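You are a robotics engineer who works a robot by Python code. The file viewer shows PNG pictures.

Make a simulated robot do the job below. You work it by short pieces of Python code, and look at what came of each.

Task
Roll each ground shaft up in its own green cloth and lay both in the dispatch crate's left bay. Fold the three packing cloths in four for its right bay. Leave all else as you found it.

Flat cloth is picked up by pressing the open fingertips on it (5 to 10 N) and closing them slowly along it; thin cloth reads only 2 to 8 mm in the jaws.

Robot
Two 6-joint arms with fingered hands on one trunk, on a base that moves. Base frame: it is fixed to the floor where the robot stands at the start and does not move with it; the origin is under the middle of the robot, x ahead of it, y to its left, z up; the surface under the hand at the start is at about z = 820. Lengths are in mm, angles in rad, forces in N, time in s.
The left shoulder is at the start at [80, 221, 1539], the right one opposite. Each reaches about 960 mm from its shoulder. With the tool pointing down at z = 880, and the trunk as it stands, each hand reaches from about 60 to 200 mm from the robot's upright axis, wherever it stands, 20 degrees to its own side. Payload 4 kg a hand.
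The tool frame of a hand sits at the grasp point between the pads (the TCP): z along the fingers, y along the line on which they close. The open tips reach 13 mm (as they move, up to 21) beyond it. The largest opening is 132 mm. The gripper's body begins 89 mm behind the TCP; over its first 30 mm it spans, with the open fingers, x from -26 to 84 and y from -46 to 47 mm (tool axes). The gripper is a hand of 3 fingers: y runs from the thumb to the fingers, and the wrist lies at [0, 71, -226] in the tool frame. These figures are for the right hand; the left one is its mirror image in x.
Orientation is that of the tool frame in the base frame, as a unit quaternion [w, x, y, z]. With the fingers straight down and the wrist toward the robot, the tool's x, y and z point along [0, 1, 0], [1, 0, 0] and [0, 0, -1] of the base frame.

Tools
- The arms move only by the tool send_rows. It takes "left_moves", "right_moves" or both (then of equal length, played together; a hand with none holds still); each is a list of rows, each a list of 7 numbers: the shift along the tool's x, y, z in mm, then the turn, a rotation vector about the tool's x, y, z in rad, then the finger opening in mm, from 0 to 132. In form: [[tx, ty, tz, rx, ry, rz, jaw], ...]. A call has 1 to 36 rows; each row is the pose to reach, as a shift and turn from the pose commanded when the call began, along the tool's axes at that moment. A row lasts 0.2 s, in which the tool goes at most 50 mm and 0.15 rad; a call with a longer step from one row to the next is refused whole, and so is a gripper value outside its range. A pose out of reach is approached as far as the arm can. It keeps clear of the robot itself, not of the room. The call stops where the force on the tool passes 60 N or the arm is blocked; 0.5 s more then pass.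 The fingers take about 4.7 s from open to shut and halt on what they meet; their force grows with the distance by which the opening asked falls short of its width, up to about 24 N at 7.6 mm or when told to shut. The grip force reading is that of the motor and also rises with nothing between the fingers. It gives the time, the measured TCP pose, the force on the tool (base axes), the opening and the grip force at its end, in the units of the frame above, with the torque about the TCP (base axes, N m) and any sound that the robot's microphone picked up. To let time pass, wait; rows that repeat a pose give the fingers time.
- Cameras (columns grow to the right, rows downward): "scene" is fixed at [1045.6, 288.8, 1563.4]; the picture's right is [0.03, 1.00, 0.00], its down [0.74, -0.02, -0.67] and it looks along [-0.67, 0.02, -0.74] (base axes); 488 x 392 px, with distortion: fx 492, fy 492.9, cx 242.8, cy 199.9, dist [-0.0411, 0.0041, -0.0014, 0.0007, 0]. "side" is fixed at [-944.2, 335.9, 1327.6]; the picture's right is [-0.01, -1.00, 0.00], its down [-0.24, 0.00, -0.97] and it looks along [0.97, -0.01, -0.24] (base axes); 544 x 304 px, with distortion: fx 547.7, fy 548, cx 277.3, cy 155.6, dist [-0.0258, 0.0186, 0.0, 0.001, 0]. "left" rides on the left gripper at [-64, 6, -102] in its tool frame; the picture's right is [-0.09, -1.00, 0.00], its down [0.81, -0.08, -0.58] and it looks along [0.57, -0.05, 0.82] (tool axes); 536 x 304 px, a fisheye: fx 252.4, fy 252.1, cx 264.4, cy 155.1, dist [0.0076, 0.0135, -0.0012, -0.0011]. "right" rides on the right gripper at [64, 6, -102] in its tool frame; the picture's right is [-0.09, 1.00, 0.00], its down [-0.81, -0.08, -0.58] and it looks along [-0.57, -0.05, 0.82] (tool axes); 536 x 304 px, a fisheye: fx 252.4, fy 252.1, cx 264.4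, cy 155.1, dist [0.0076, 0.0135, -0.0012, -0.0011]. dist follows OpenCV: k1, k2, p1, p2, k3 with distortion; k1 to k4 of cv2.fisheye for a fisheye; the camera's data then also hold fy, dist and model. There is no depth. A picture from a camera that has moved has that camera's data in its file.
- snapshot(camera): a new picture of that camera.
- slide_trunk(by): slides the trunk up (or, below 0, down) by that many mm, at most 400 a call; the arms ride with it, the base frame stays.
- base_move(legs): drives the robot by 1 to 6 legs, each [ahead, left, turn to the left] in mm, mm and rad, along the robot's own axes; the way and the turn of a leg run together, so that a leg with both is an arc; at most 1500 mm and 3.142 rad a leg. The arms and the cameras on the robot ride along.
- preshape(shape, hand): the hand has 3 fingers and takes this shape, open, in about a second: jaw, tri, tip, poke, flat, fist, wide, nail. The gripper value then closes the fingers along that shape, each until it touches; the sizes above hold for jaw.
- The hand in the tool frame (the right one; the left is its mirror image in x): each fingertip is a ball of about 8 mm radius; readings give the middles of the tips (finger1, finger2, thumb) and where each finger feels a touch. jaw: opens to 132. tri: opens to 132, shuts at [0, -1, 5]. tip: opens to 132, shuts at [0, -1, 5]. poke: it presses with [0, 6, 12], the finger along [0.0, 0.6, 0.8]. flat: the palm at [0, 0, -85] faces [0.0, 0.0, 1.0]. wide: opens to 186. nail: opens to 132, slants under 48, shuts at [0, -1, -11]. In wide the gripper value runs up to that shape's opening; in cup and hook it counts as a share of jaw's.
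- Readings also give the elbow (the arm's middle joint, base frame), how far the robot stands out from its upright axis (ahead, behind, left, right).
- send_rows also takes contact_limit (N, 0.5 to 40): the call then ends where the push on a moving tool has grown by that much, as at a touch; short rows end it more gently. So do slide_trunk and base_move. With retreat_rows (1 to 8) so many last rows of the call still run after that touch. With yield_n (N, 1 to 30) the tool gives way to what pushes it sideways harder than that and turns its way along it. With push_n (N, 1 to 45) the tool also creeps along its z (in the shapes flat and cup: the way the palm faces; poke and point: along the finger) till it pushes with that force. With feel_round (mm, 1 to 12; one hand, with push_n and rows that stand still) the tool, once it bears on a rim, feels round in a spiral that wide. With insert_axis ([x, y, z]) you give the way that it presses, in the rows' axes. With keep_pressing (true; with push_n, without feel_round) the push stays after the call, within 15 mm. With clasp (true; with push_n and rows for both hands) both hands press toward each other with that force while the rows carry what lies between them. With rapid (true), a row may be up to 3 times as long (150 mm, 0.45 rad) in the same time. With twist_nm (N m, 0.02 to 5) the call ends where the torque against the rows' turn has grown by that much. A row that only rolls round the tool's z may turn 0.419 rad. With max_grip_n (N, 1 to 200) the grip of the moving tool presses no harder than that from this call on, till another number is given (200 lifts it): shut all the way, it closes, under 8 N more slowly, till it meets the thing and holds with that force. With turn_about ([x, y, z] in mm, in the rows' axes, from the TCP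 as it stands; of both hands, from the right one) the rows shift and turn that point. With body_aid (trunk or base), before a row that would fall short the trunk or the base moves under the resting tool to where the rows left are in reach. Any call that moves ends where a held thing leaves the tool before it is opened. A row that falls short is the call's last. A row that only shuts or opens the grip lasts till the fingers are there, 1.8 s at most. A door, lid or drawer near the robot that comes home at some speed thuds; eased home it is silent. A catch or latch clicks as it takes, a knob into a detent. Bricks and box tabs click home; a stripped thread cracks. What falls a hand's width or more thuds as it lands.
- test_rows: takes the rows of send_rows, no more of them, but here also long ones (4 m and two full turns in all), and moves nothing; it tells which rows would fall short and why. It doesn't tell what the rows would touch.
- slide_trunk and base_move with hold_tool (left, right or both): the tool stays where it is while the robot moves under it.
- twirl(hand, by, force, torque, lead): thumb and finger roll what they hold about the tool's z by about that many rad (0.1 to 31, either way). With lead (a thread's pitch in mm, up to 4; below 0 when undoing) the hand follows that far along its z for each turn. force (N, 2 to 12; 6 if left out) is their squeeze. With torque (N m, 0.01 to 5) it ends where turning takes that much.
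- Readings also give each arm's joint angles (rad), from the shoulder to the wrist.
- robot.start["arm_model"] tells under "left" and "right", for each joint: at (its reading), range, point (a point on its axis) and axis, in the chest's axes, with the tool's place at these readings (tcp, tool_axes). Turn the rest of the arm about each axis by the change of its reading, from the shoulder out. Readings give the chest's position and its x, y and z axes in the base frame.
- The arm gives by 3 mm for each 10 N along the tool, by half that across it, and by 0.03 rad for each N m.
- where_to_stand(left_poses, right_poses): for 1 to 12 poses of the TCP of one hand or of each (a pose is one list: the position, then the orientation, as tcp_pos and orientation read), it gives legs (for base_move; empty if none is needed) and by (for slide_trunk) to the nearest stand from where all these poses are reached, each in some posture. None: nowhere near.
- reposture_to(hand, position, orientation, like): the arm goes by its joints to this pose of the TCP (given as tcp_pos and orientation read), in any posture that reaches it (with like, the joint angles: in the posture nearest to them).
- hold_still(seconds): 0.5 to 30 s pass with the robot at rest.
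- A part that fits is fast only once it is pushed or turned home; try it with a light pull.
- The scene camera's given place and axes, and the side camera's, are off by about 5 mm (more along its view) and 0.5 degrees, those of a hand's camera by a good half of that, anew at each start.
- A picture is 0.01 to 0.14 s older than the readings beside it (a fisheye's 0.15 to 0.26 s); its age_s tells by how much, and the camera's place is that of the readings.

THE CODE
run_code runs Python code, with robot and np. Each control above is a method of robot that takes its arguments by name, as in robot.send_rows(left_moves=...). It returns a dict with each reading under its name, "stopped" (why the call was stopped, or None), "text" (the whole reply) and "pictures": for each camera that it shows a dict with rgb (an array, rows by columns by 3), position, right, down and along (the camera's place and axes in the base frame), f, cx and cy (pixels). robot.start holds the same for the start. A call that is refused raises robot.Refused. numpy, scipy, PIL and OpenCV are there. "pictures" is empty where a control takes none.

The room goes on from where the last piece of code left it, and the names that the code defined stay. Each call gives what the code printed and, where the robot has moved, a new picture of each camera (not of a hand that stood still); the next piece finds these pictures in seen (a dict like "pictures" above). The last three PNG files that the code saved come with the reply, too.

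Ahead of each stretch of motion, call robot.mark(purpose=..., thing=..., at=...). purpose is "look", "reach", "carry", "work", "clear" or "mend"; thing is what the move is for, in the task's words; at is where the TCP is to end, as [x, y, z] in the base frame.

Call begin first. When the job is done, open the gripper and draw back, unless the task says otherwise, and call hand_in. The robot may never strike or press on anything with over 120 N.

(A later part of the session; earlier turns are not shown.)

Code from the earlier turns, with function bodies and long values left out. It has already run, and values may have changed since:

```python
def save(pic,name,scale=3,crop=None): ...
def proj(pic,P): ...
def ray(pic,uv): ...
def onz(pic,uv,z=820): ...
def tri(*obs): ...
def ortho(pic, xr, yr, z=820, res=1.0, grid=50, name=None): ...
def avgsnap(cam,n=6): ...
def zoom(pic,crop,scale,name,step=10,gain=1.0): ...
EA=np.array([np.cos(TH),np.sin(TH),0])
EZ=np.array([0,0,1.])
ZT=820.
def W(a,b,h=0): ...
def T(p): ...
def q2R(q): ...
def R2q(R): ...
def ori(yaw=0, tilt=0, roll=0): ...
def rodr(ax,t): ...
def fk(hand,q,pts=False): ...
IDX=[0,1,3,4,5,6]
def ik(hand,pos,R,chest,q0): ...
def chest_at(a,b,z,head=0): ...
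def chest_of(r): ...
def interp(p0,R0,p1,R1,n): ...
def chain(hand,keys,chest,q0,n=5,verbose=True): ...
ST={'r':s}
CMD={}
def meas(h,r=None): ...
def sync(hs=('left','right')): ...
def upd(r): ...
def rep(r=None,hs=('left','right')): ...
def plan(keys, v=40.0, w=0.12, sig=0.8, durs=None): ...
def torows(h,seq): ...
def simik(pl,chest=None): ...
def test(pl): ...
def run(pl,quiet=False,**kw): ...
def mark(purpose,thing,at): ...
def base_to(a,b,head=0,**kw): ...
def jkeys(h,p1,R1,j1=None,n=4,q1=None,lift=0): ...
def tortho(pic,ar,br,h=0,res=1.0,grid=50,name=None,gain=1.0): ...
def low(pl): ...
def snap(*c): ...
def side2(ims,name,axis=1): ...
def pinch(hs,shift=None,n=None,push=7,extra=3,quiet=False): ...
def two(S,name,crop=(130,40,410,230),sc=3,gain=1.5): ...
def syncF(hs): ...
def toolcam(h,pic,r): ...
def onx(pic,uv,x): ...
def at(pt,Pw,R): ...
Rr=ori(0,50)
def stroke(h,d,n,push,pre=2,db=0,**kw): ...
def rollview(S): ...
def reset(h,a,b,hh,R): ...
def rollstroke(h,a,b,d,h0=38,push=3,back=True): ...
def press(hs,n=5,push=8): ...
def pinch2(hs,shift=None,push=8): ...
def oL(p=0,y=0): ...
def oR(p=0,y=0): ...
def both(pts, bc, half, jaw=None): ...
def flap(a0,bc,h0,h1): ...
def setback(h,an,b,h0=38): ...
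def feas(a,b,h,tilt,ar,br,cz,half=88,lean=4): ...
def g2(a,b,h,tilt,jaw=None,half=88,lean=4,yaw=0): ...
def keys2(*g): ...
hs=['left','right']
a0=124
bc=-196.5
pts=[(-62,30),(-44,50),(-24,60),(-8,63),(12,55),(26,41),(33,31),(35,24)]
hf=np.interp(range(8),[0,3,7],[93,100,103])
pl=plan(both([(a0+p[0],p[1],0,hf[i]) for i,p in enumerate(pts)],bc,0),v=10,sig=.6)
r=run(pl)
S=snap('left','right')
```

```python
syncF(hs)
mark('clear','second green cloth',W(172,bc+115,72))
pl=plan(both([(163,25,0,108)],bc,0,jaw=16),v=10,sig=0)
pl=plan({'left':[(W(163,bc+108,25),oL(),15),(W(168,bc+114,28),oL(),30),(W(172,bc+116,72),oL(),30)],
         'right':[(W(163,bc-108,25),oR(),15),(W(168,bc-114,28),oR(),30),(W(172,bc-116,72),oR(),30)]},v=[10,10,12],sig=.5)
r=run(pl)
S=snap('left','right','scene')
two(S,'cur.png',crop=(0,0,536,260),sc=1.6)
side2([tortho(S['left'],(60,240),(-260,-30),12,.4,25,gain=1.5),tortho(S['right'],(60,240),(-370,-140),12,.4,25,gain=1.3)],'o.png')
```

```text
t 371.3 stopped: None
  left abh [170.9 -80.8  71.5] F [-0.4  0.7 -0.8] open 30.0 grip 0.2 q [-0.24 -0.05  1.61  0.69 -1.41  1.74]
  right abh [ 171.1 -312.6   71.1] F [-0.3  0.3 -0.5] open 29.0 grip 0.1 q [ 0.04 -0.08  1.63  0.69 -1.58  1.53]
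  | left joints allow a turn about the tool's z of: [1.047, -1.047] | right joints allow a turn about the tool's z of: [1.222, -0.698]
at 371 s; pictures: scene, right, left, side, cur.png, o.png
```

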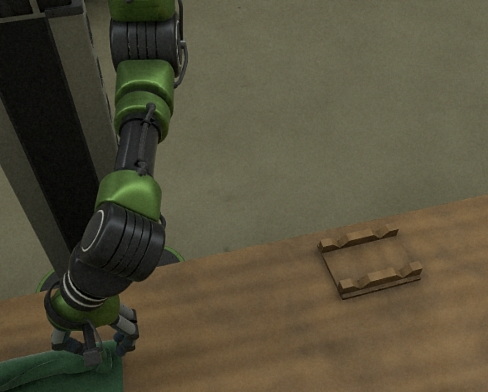

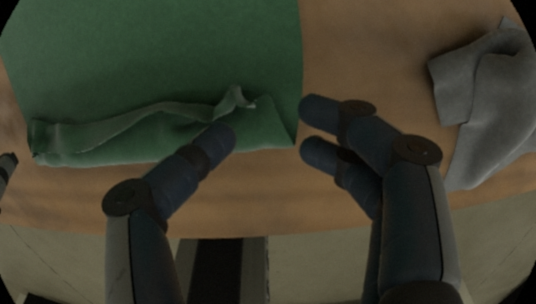

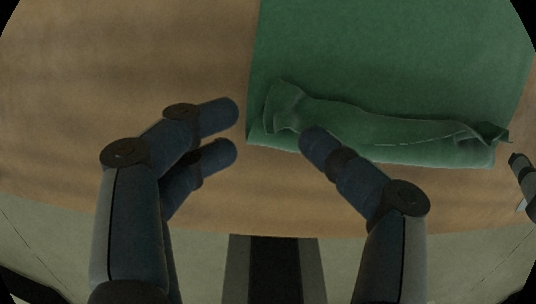

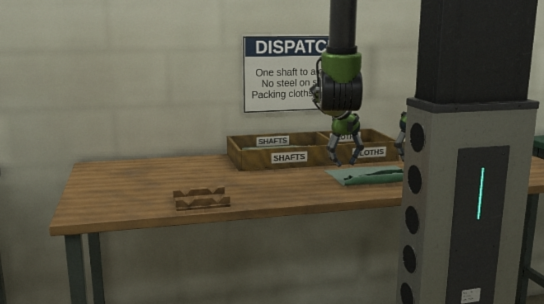

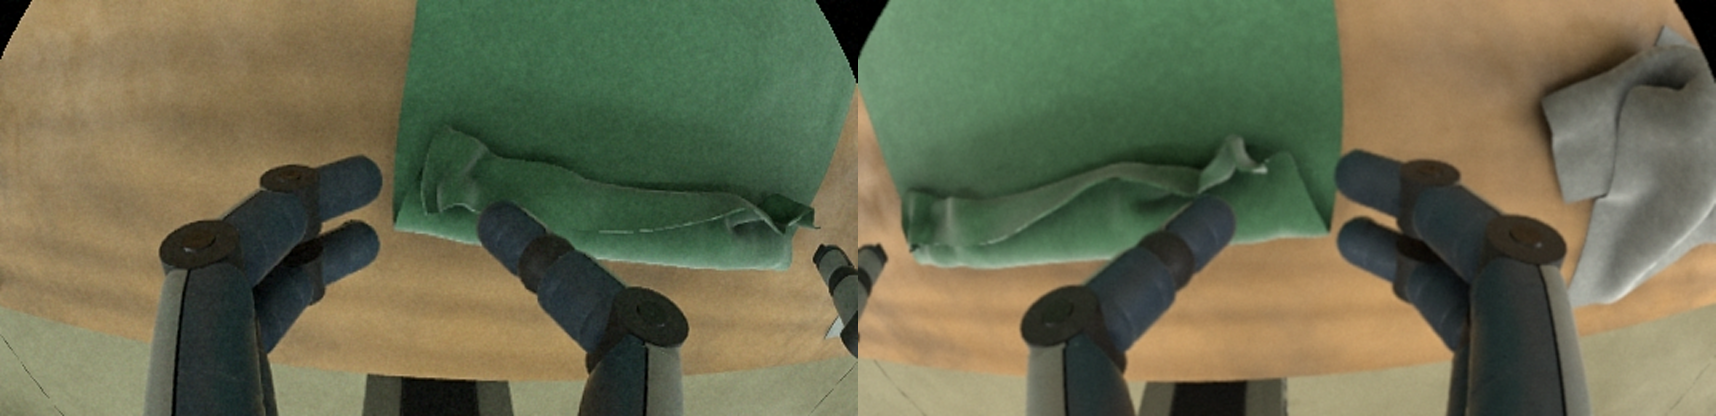

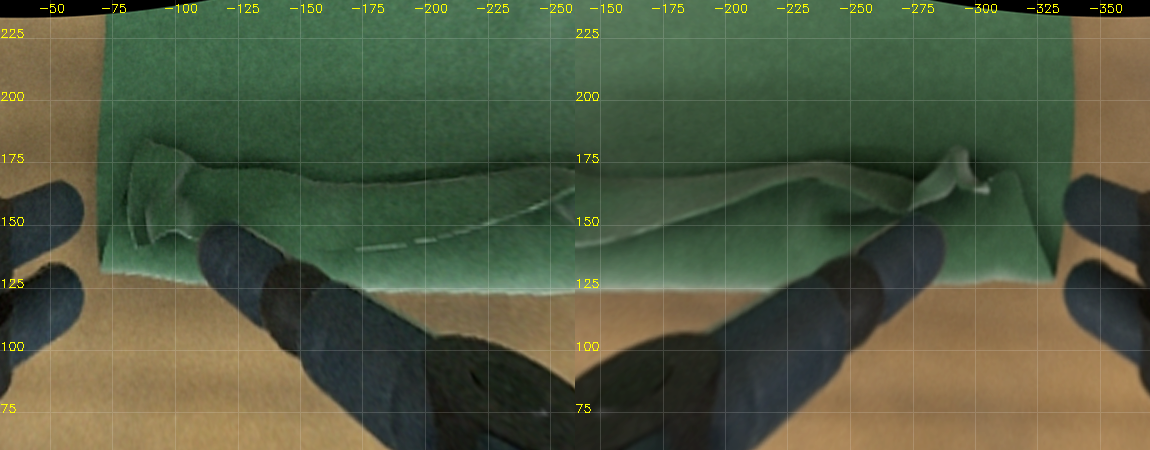

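```python
ch=chest_of(ST['r'])
q=np.array(ST['r']['right_joint angles'])
kr=jkeys('right',W(134,-199,56),Rr,0,n=5,lift=25)
for k in kr: print(T(k[0]).round(0),k[2])
kl=[(W(171+39*t,-81+90*t,72+33*min(1,2*t)),oL(),30) for t in np.linspace(0,1,6)[1:]]
pl=plan({'left':kl,'right':kr},v=30,w=.13)
simik(pl);low(pl);r=test(pl)
q,e,m=ik('right',W(134,-199,56),Rr,ch,q)
for a in (134,200,270,355):
    q,e,m=ik('right',W(a,-199,36),Rr,ch,q);print(a,round(e,1),round(m,2),q[IDX].round(2))
# finger knuckles in tool frame
pic=S['right'];p,R=meas('right')
for uv,x in(((358,107),20),((416,147),21),((190,160),8),((127,192),9)):
    o=R.T@(pic['position']-p);d=R.T@ray(pic,uv);t=(x-o[0])/d[0];print(uv,(o+d*t).round(1))
```

```text
[ 164. -295.   69.] 24.0
[ 158. -278.   68.] 18.0
[ 153. -257.   66.] 11.999999999999996
[ 146. -231.   62.] 6.0
[ 134. -199.   56.] 0
 ik left rows 16 worst 0.0 at 11 margin 0.37 dq 0.02 [ 0.02  0.03  1.61  0.7  -1.64  1.6 ]
 ik right rows 16 worst 0.0 at 0 margin 0.43 dq 0.07 [-0.74 -0.31  1.71 -0.12 -1.28  0.77]
  min h left 72.9
  min h right 56.0
every row is in reach
left fingertips at the last pose, as now bent (base frame): [[750.0, 211.0, 920.0], [727.0, 206.0, 920.0], [749.0, 163.0, 921.0]]
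right fingertips at the last pose, as now bent (base frame): [[735.0, -17.0, 889.0], [739.0, -41.0, 889.0], [707.0, -36.0, 853.0]]
134 0.0 0.79 [-0.74 -0.29  1.63 -0.12 -1.22  0.77]
200 0.0 0.79 [-0.59 -0.16  1.52 -0.1  -1.22  0.62]
270 0.0 0.8 [-0.48  0.01  1.35 -0.09 -1.21  0.51]
355 0.0 0.87 [-0.39  0.23  1.06 -0.07 -1.14  0.42]
(358, 107) [ 20.   40.8 -10.5]
(416, 147) [ 21.   50.3 -43.4]
(190, 160) [  8.  -29.5 -22.6]
(127, 192) [  9.  -50.5 -41.8]
at 371 s; pictures: scene, side
```

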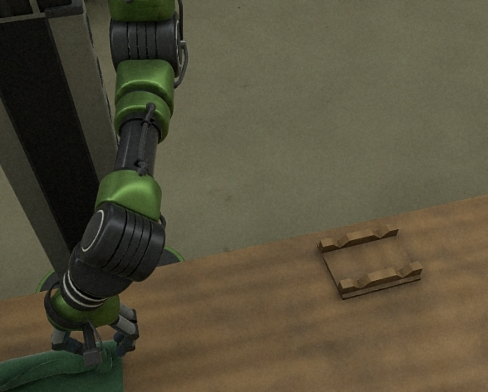

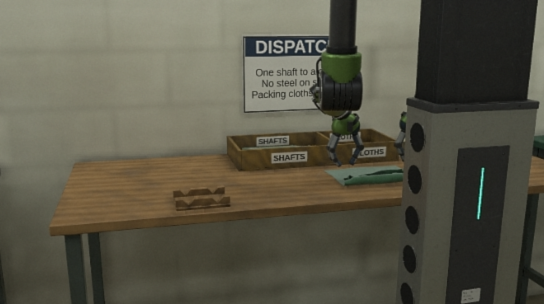

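```python
kr=jkeys('right',W(134,-199,55),Rr,0,n=5,lift=42)
kr=[(k[0],k[1],j) for k,j in zip(kr,(18,6,0,0,0))]
pl=plan({'left':kl,'right':kr},v=30,w=.13)
low(pl)
mark('reach','ground shaft in its green cloth',W(134,-199,55))
r=run(pl)
def rollview2(S,name='o.png',ar=(80,390),h=14):
    side2([tortho(S['left'],ar,(-360,-40),h,.5,25,gain=1.5),tortho(S['right'],ar,(-360,-40),h,.5,25,gain=1.3)],name)
S=snap('left','right','scene');rollview2(S)
```

```text
min h left 72.9
  min h right 55.0
t 374.8 stopped: None
  left abh [208.6   8.7 104.8] F [-0.5  0.  -0.4] open 30.0 grip 0.1 q [ 0.01  0.01  1.63  0.7  -1.64  1.6 ]
  right abh [ 133.6 -199.    54.5] F [-3.8  2.3 -3.5] open 0.0 grip 3.3 q [-0.75 -0.31  1.71 -0.13 -1.27  0.78]
  | left joints allow a turn about the tool's z of: [0.524, -1.222] | right joints allow a turn about the tool's z of: [1.571, -4.189]
at 375 s; pictures: scene, right, left, side, o.png
```

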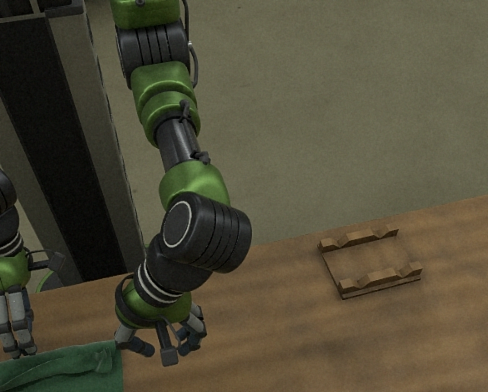

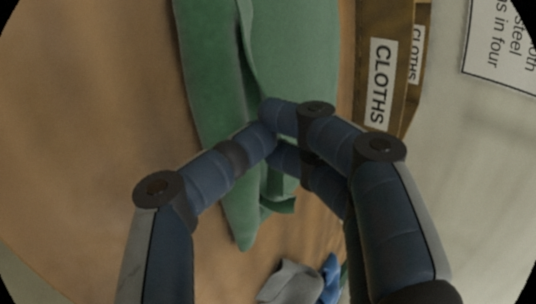

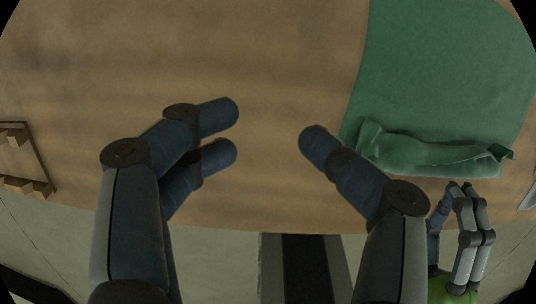

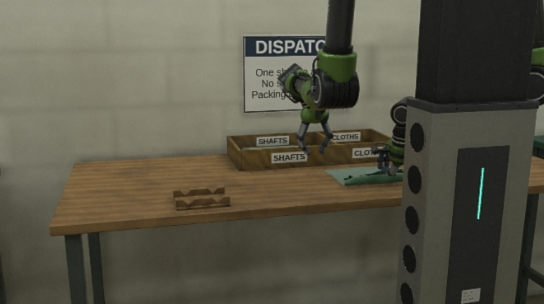

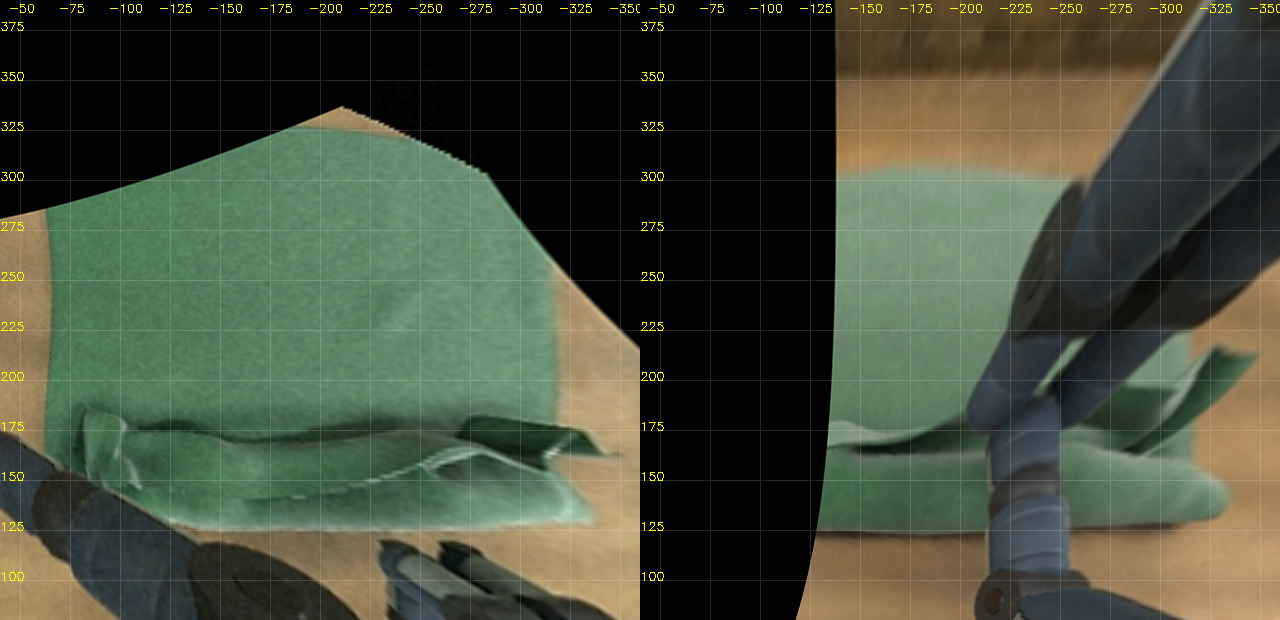

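```python
r=rollstroke('right',134,-199,136,h0=35,back=False)
S=snap('left','right','scene');rollview2(S)
```

```text
t 382.1 stopped: None
  right abh [ 268.8 -198.5   39.7] F [-4.5  2.6  2.2] open 0.0 grip 24.8 q [-0.49 -0.01  1.39 -0.09 -1.23  0.51]
  | right joints allow a turn about the tool's z of: [1.745, -3.665]
tip [ 270.2 -199.4   41.2] [[12.3, 1.0, 3.7], [-12.3, 2.3, 3.1], [-0.9, 2.1, 0.1]] None [-0.3  -0.63 -0.33]
at 383 s; pictures: scene, right, side, o.png
```

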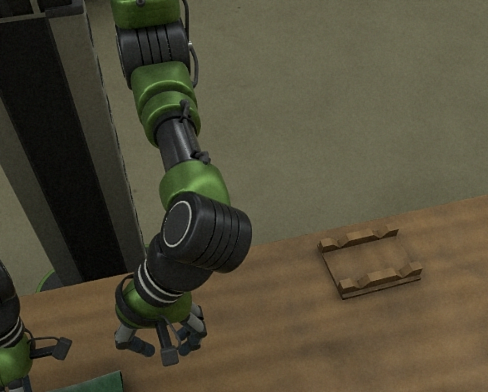

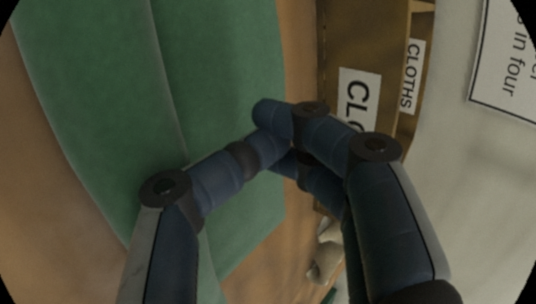

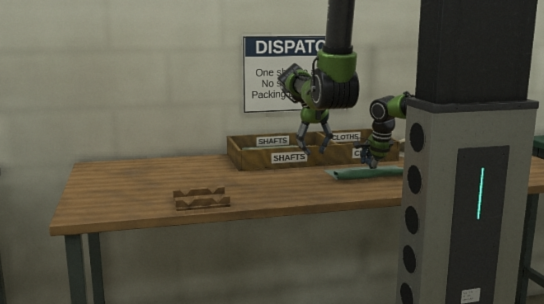

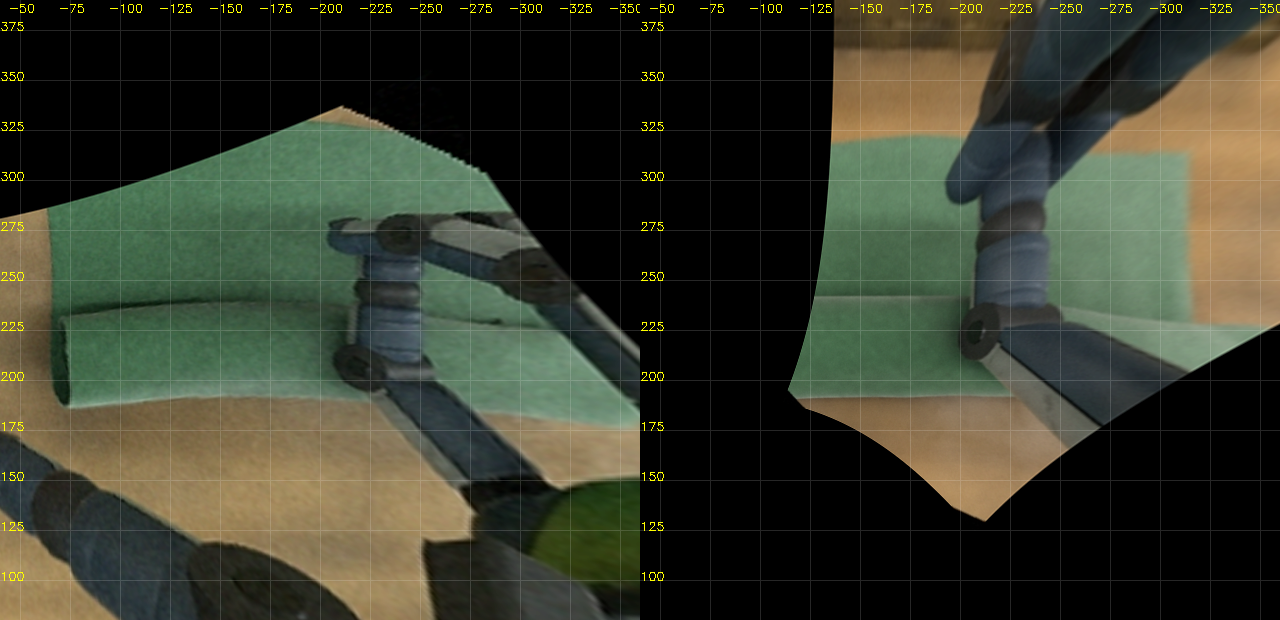

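```python
r=setback('right',205,-201,h0=40)
S=snap('left','right','scene');rollview2(S)
```

```text
t 385.2 stopped: None
  right abh [ 203.9 -201.2   52.6] F [-3.6  2.2 -3.6] open 0.0 grip 3.2 q [-0.58 -0.18  1.59 -0.11 -1.27  0.61]
  | right joints allow a turn about the tool's z of: [1.745, -3.84]
at 385 s; pictures: scene, right, side, o.png
```

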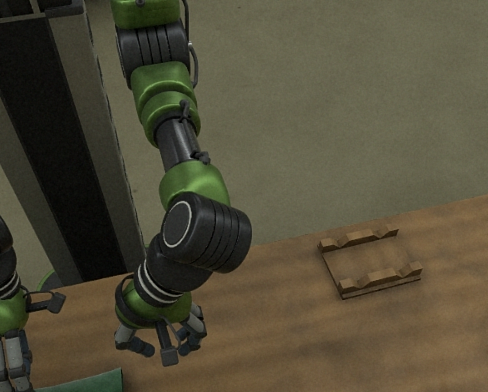

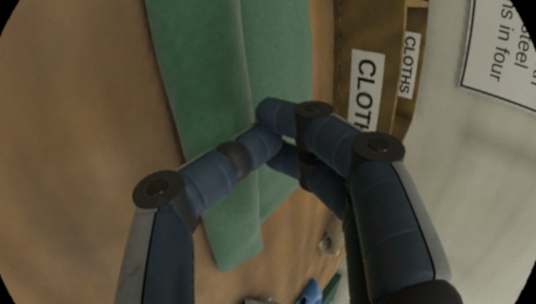

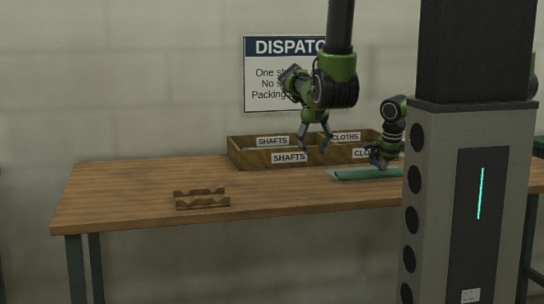

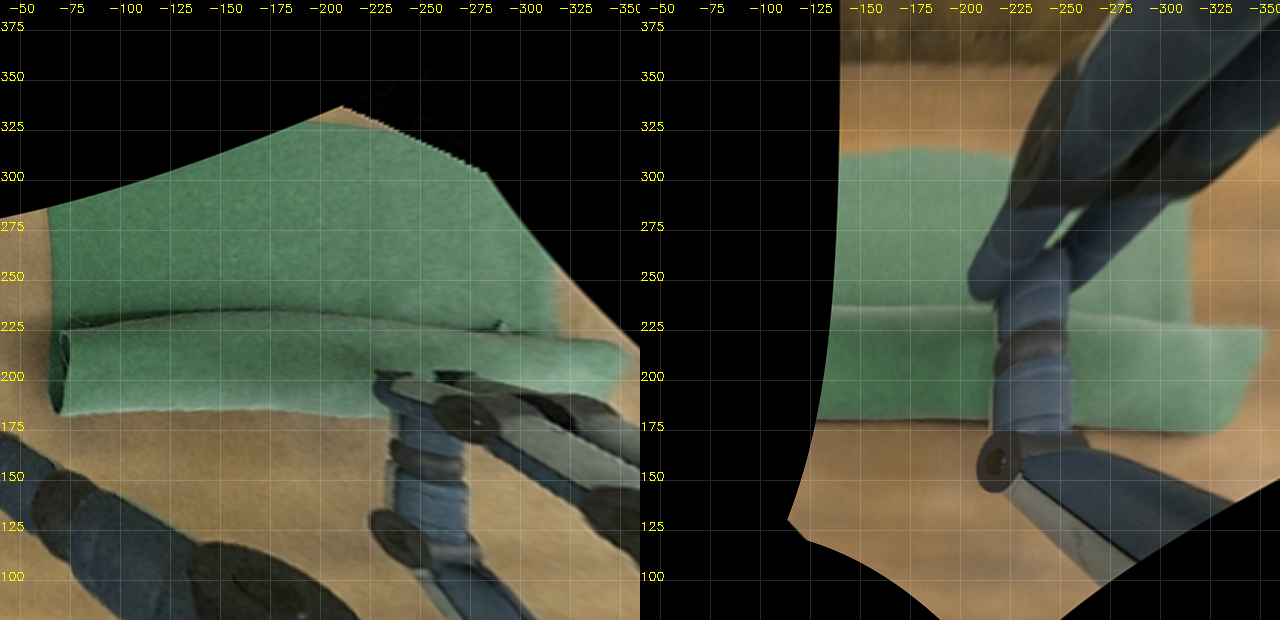

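```python
r=rollstroke('right',199,-202,132,h0=38,back=False)
S=snap('left','right','scene');rollview2(S)
```

```text
t 391.9 stopped: None
  right abh [ 329.5 -201.6   39.3] F [-4.9  1.1  4.3] open 0.0 grip 23.8 q [-0.41  0.14  1.2  -0.08 -1.2   0.44]
  | right joints allow a turn about the tool's z of: [1.92, -3.491]
tip [ 330.7 -200.8   40.8] [[12.0, 1.4, 3.1], [-12.1, 2.0, 4.3], [0.7, 2.0, 0.0]] None [-0.33 -0.53 -0.22]
at 392 s; pictures: scene, right, side, o.png
```

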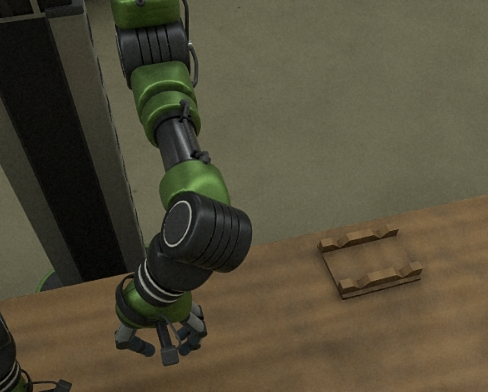

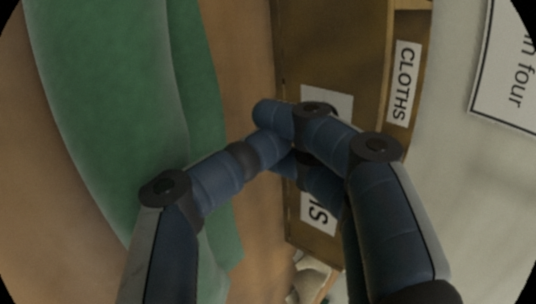

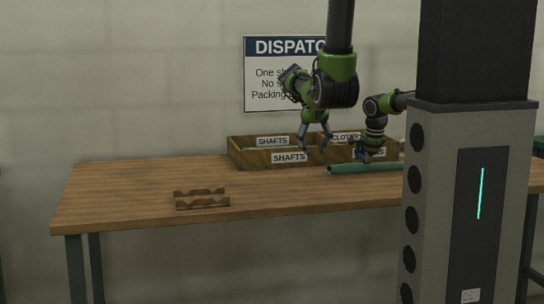

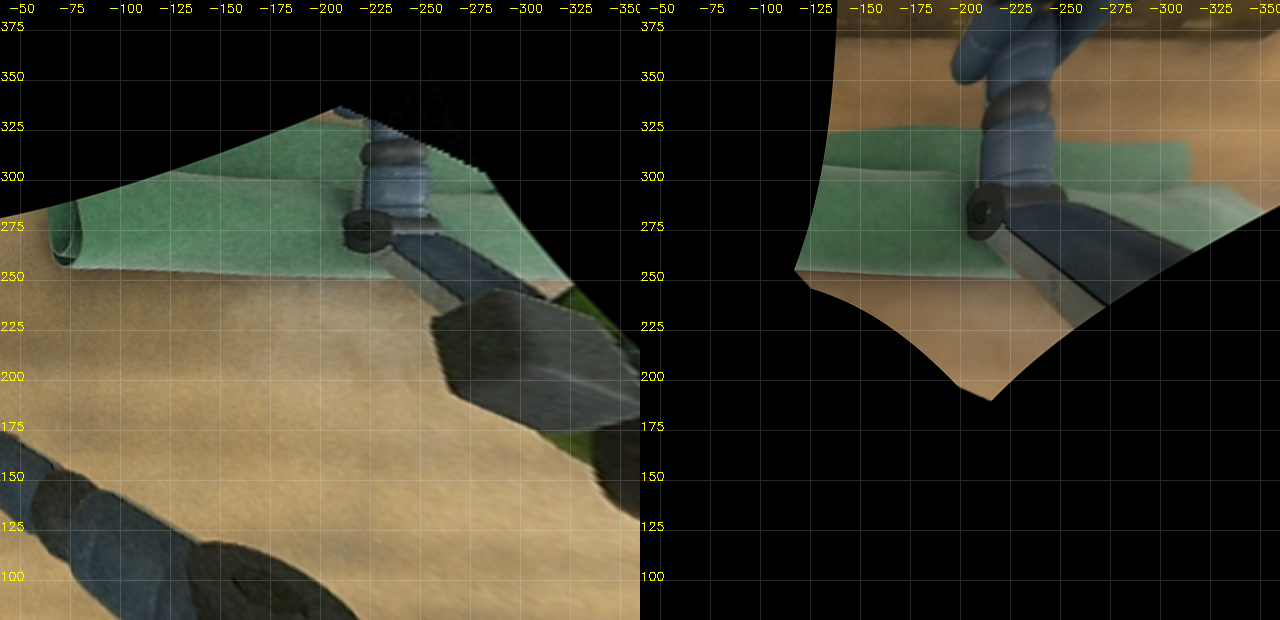

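```python
r=setback('right',266,-204,h0=42)
S=snap('left','right');rollview2(S,ar=(180,400),h=18)
tortho(S['right'],(220,400),(-380,-120),1,.4,25,gain=1.3,name='o2.png');
```

```text
t 394.7 stopped: None
  right abh [ 265.  -204.2   54.3] F [-3.8  2.1 -3.5] open 0.0 grip 2.8 q [-0.48 -0.04  1.46 -0.09 -1.27  0.51]
  | right joints allow a turn about the tool's z of: [1.92, -3.665]
at 395 s; pictures: scene, right, side, o.png, o2.png
```

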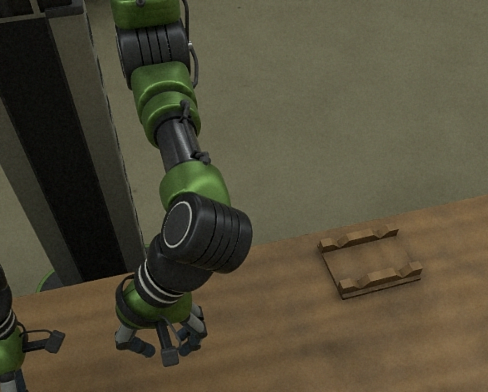

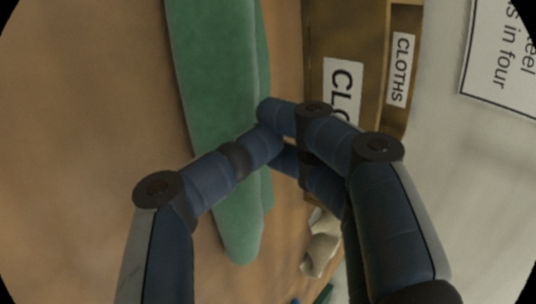

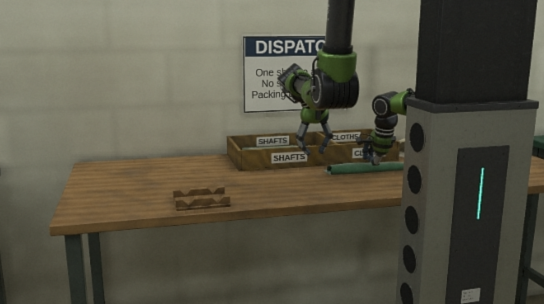

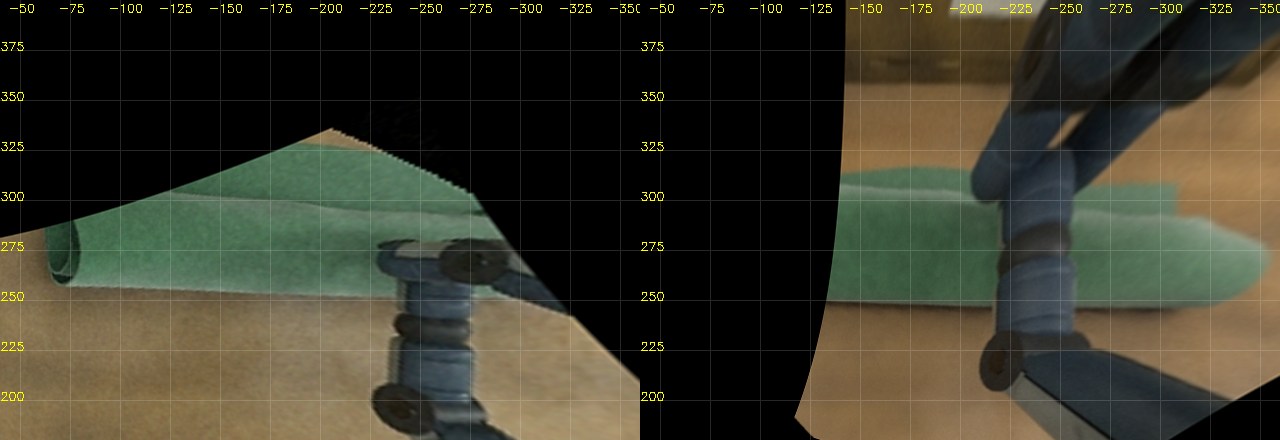

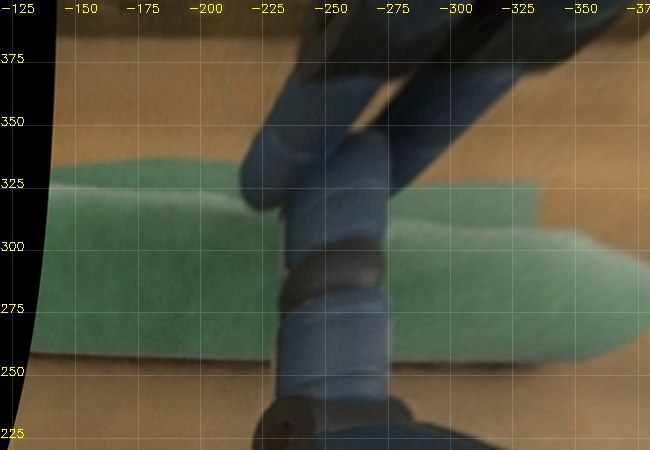

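```python
r=rollstroke('right',266,-204,84,h0=39,back=False)
S=snap('left','right');rollview2(S,ar=(180,400),h=18)
tortho(S['right'],(220,400),(-380,-120),1,.4,25,gain=1.3,name='o2.png');
```

```text
t 400.0 stopped: None
  right abh [ 348.4 -204.2   39. ] F [-5.4  1.2  3.8] open 0.0 grip 23.6 q [-0.39  0.19  1.13 -0.08 -1.17  0.42]
  | right joints allow a turn about the tool's z of: [2.094, -3.491]
tip [ 349.6 -204.3   41.7] [[11.1, 0.7, 4.5], [-12.2, 2.0, 3.7], [-0.1, 2.8, -0.9]] None [-0.36 -0.69 -0.29]
at 400 s; pictures: scene, right, side, o.png, o2.png
```

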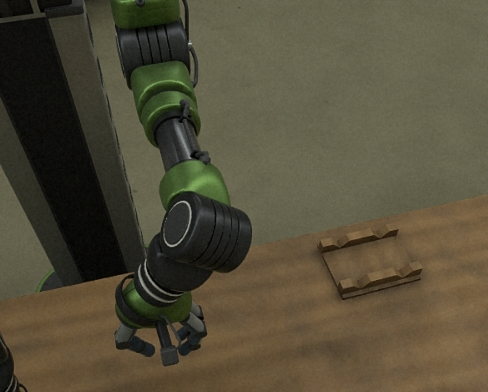

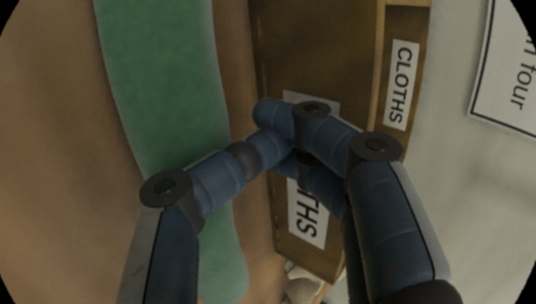

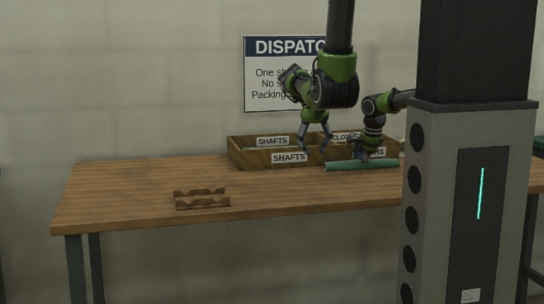

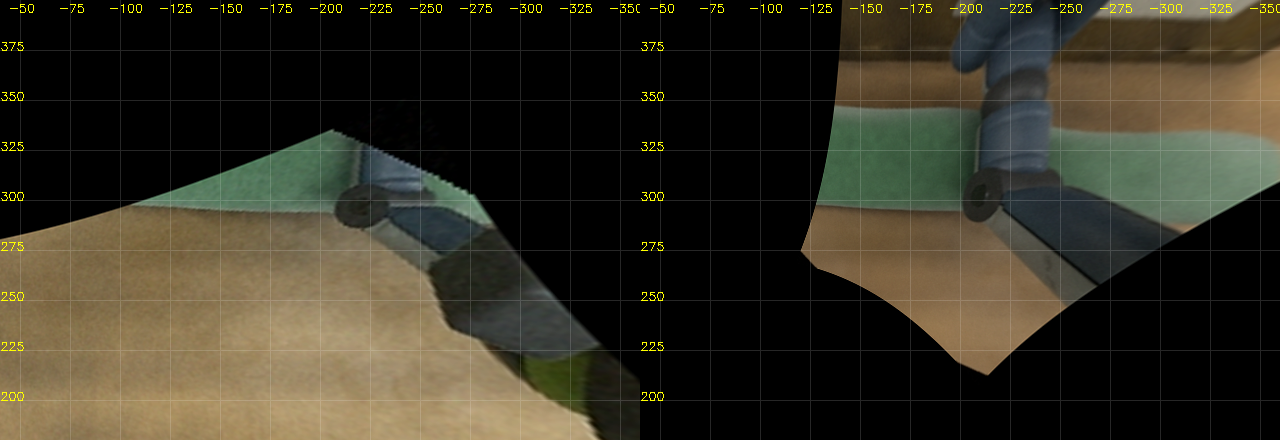

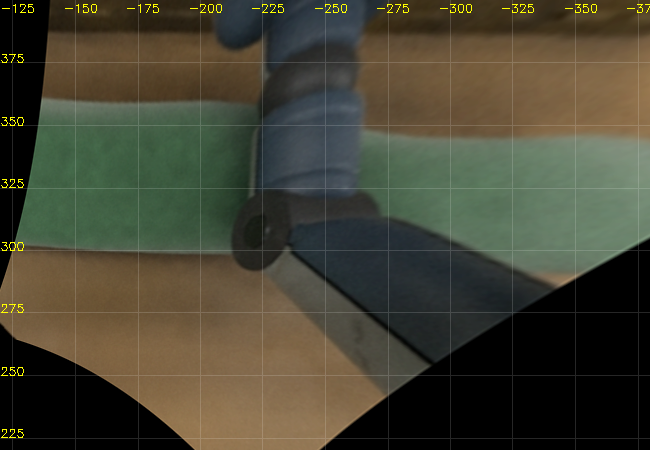

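```python
for ar in(-200,-185,-170):
    print(ar,[feas(317,-200,h,t,ar,-217,1539,half=86) for h,t in((82,17),(50,8),(19,1.5),(70,14),(124,23))])
for ar in(-110,-95,-80,-65):
    print(ar,[feas(472,40,h,t,ar,23,1539,half=86) for h,t in((124,23),(70,15),(24,7),(24,3))])
syncF(['right'])
G=g2(317-75,-200+68,84,17,57,half=86)
p,R=CMD['right']
kr=[(p+EZ*10,R,0),(p+EZ*28-EA*8,R,6),(G['right'][0]*.6+.4*(p+EZ*45),ori(0,30,2.5),35),G['right']]
kl0=jkeys('left',*G['left'],n=4,lift=15)
for k in kl0: print(T(k[0]).round(0),k[2])
pl=plan({'left':kl0,'right':kr},v=[5,12,30,30],w=.13)
simik(pl);low(pl);r=test(pl)
```

```text
-200 [0.07, 0.07, 0.17, 0.07, 0.03]
-185 [0.06, 0.05, 0.13, 0.06, 0.03]
-170 [0.05, 0.04, 0.09, 0.04, 0.02]
-110 [0.09, 0.18, -7.96, -17.74]
-95 [0.08, 0.15, 0.18, -9.93]
-80 [0.06, 0.12, 0.26, -2.22]
-65 [0.05, 0.1, 0.21, 0.22]
[228.   9. 106.] 36.75
[242.  -2. 105.] 43.5
[248. -22.  97.] 50.25
[242. -46.  84.] 57
 ik left rows 19 worst 0.0 at 8 margin 0.05 dq 0.1 [-0.24  0.16  1.42  0.16 -1.96  0.23]
 ik right rows 19 worst 0.0 at 9 margin 0.07 dq 0.09 [-0.31  0.18  1.39  0.18 -1.94  0.31]
  min h left 84.0
  min h right 38.2
every row is in reach
left fingertips at the last pose, as now bent (base frame): [[813.0, 134.0, 907.0], [808.0, 157.0, 905.0], [766.0, 135.0, 893.0]]
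right fingertips at the last pose, as now bent (base frame): [[827.0, -15.0, 899.0], [834.0, -38.0, 898.0], [830.0, -27.0, 904.0]]
at 402 s; pictures: scene, side
```

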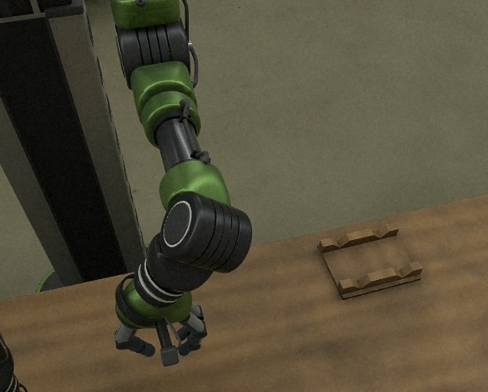

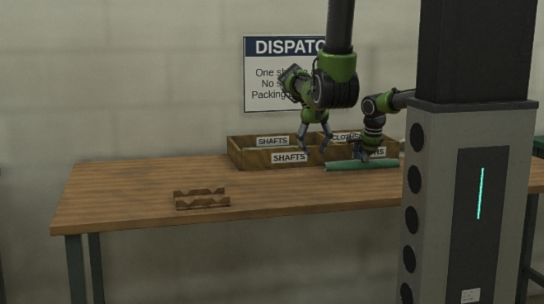

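```python
mark('reach','second shaft rolled in its green cloth',W(317,-200+86,84))
r=run(pl)
if not r['stopped']:
    r=base_to(-188,-217)
    S=snap('left','right');rollview2(S,ar=(220,420),h=18)
    two(S,'cur.png',crop=(0,0,536,304),sc=1.5)
```

```text
t 406.8 stopped: None
  left abh [240.5 -46.1  83.7] F [ 0.4  0.  -1. ] open 56.5 grip 0.1 q [-0.24  0.14  1.45  0.16 -1.96  0.25]
  right abh [ 240.7 -217.9   82. ] F [-1.7  1.2 -2. ] open 55.8 grip 0.0 q [-0.31  0.16  1.42  0.18 -1.93  0.31]
  | left joints allow a turn about the tool's z of: [3.316, -2.793] | right joints allow a turn about the tool's z of: [2.618, -3.316]
t 408.9 stopped: None
  left abh [ 311.5 -114.    84.2] F [ 0.3 -0.1 -0.7] open 56.5 grip 0.0 q [-0.24  0.14  1.44  0.16 -1.96  0.25]
  right abh [ 311.9 -286.5   82.7] F [-1.7  1.1 -2. ] open 55.8 grip 0.1 q [-0.31  0.16  1.42  0.18 -1.93  0.31]
  base ab [-184.3 -216.1] head 0.0 chest z 1538.7
at 409 s; pictures: scene, right, left, side, o.png, cur.png
```

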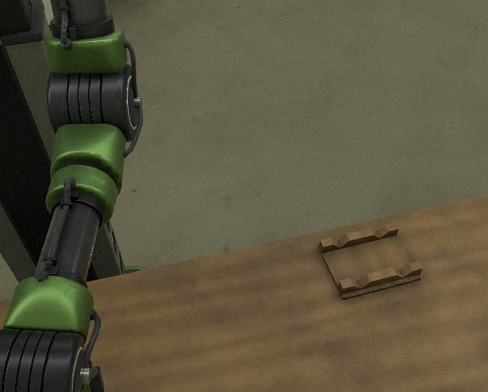

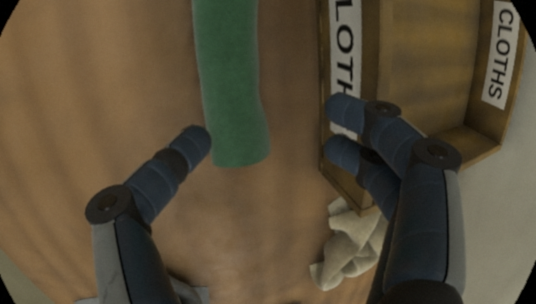

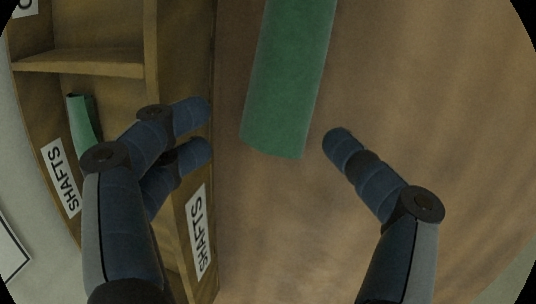

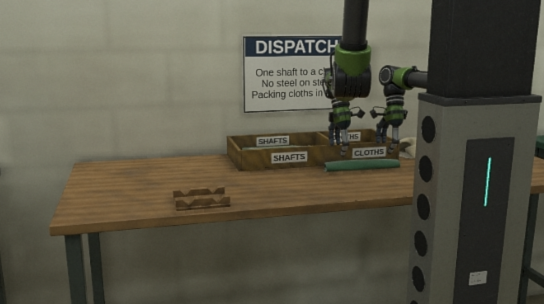

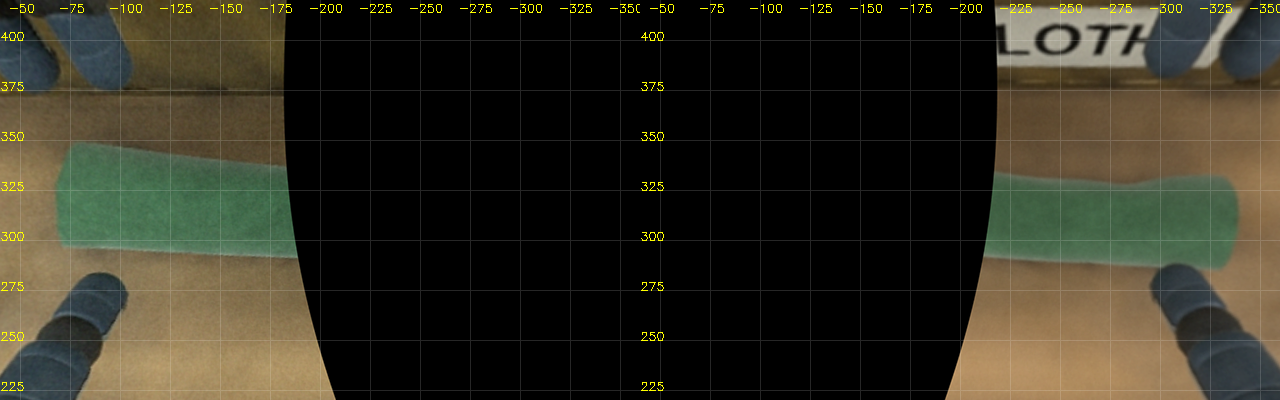

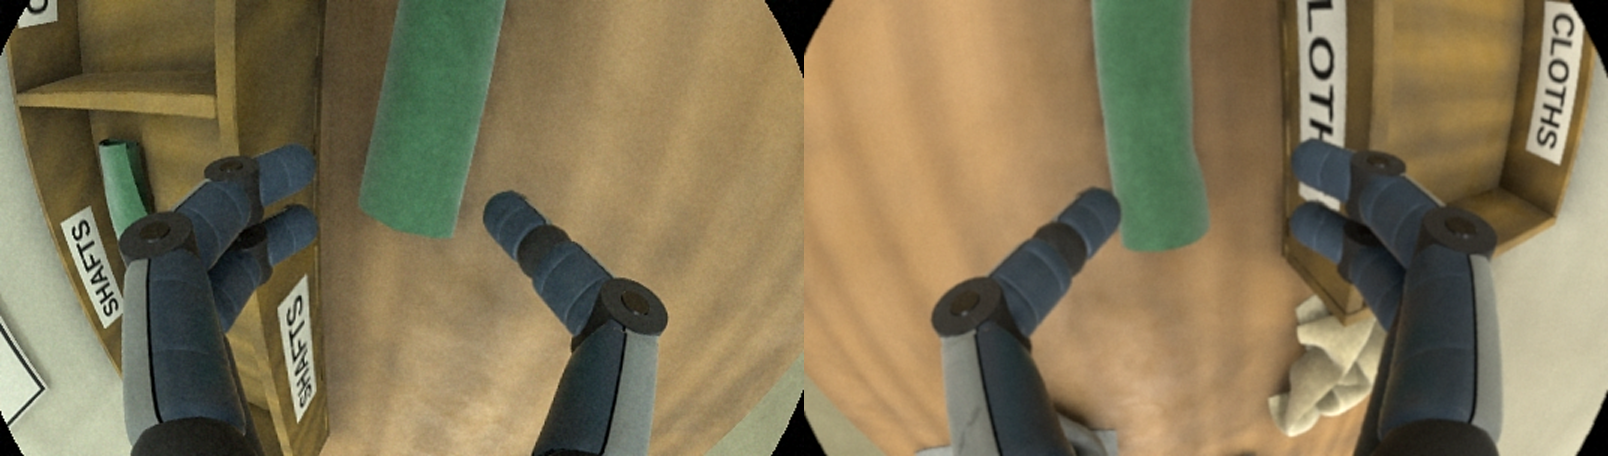

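```python
pic=S['right'];p,R=meas('right')
for uv,x in(((381,109),20),((437,151),21),((172,160),8),((109,203),9)):
    o=R.T@(pic['position']-p);d=R.T@ray(pic,uv);t=(x-o[0])/d[0];print(uv,(o+d*t).round(1))
print(T(onz(S['left'],(214,150),ZT)),T(onz(S['left'],(213,50),ZT)),T(onz(S['right'],(320,100),ZT)))
def gg(aL,aR,bL,bR,h,tilt,jaw,yaw,lean=4):
    return {'left':(W(aL,bL,h),ori(yaw,tilt,-lean),jaw),'right':(W(aR,bR,h),ori(yaw,tilt,lean),jaw)}
pl=plan(keys2(gg(316,307.5,-115,-287,52,10.5,56,-2),gg(317.5,307.5,-115,-287,21,5,55,-3.5)),v=9,sig=.6)
simik(pl);r=test(pl)
```

```text
(381, 109) [ 20.   50.6 -12.6]
(437, 151) [ 21.   57.4 -46. ]
(172, 160) [  8.  -37.9 -21. ]
(109, 203) [  9.  -56.3 -47.1]
[380.09050706 -47.32537401   0.        ] [ 382.63735596 -141.21713574    0.        ] [ 386.89160279 -303.00930893    0.        ]
 ik left rows 9 worst 0.0 at 5 margin 0.05 dq 0.08 [-0.22  0.38  0.9   0.15 -1.88  0.13]
 ik right rows 9 worst 0.0 at 5 margin 0.08 dq 0.07 [-0.27  0.36  0.93  0.25 -1.85  0.31]
every row is in reach
left fingertips at the last pose, as now bent (base frame): [[917.0, 84.0, 840.0], [913.0, 108.0, 838.0], [843.0, 84.0, 834.0]]
right fingertips at the last pose, as now bent (base frame): [[943.0, -61.0, 838.0], [947.0, -84.0, 838.0], [874.0, -85.0, 833.0]]
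at 409 s; pictures: scene, side
```

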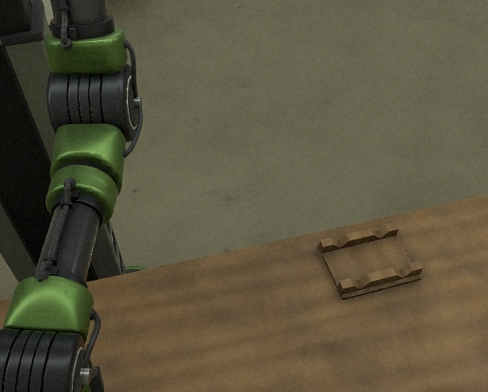

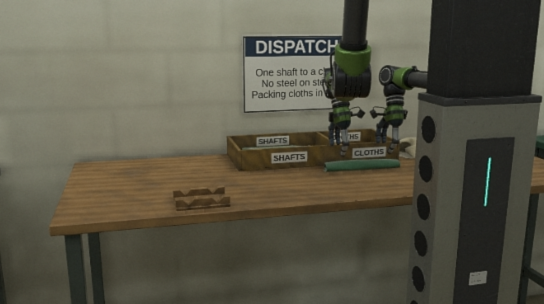

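```python
pl=plan(keys2(gg(316,307.5,-115,-287,52,11,56,-2),gg(316.5,307,-115,-287,21,6,55,-3.5)),v=9,sig=.6)
mark('reach','second shaft rolled in its green cloth',W(316.5,-115,19))
r=run(pl)
S=snap('left','right');two(S,'cur.png',crop=(60,0,480,260),sc=2)
```

```text
t 411.3 stopped: None
  left abh [ 317.8 -115.6   20.5] F [ 0.1  0.5 -0.9] open 55.0 grip 0.0 q [-0.22  0.34  0.97  0.15 -1.88  0.14]
  right abh [ 308.1 -287.4   20.3] F [-0.6  0.6 -0.9] open 55.5 grip 0.1 q [-0.28  0.32  1.    0.25 -1.86  0.32]
  | left joints allow a turn about the tool's z of: [3.142, -2.793] | right joints allow a turn about the tool's z of: [2.618, -3.316]
at 411 s; pictures: scene, right, left, side, cur.png
```

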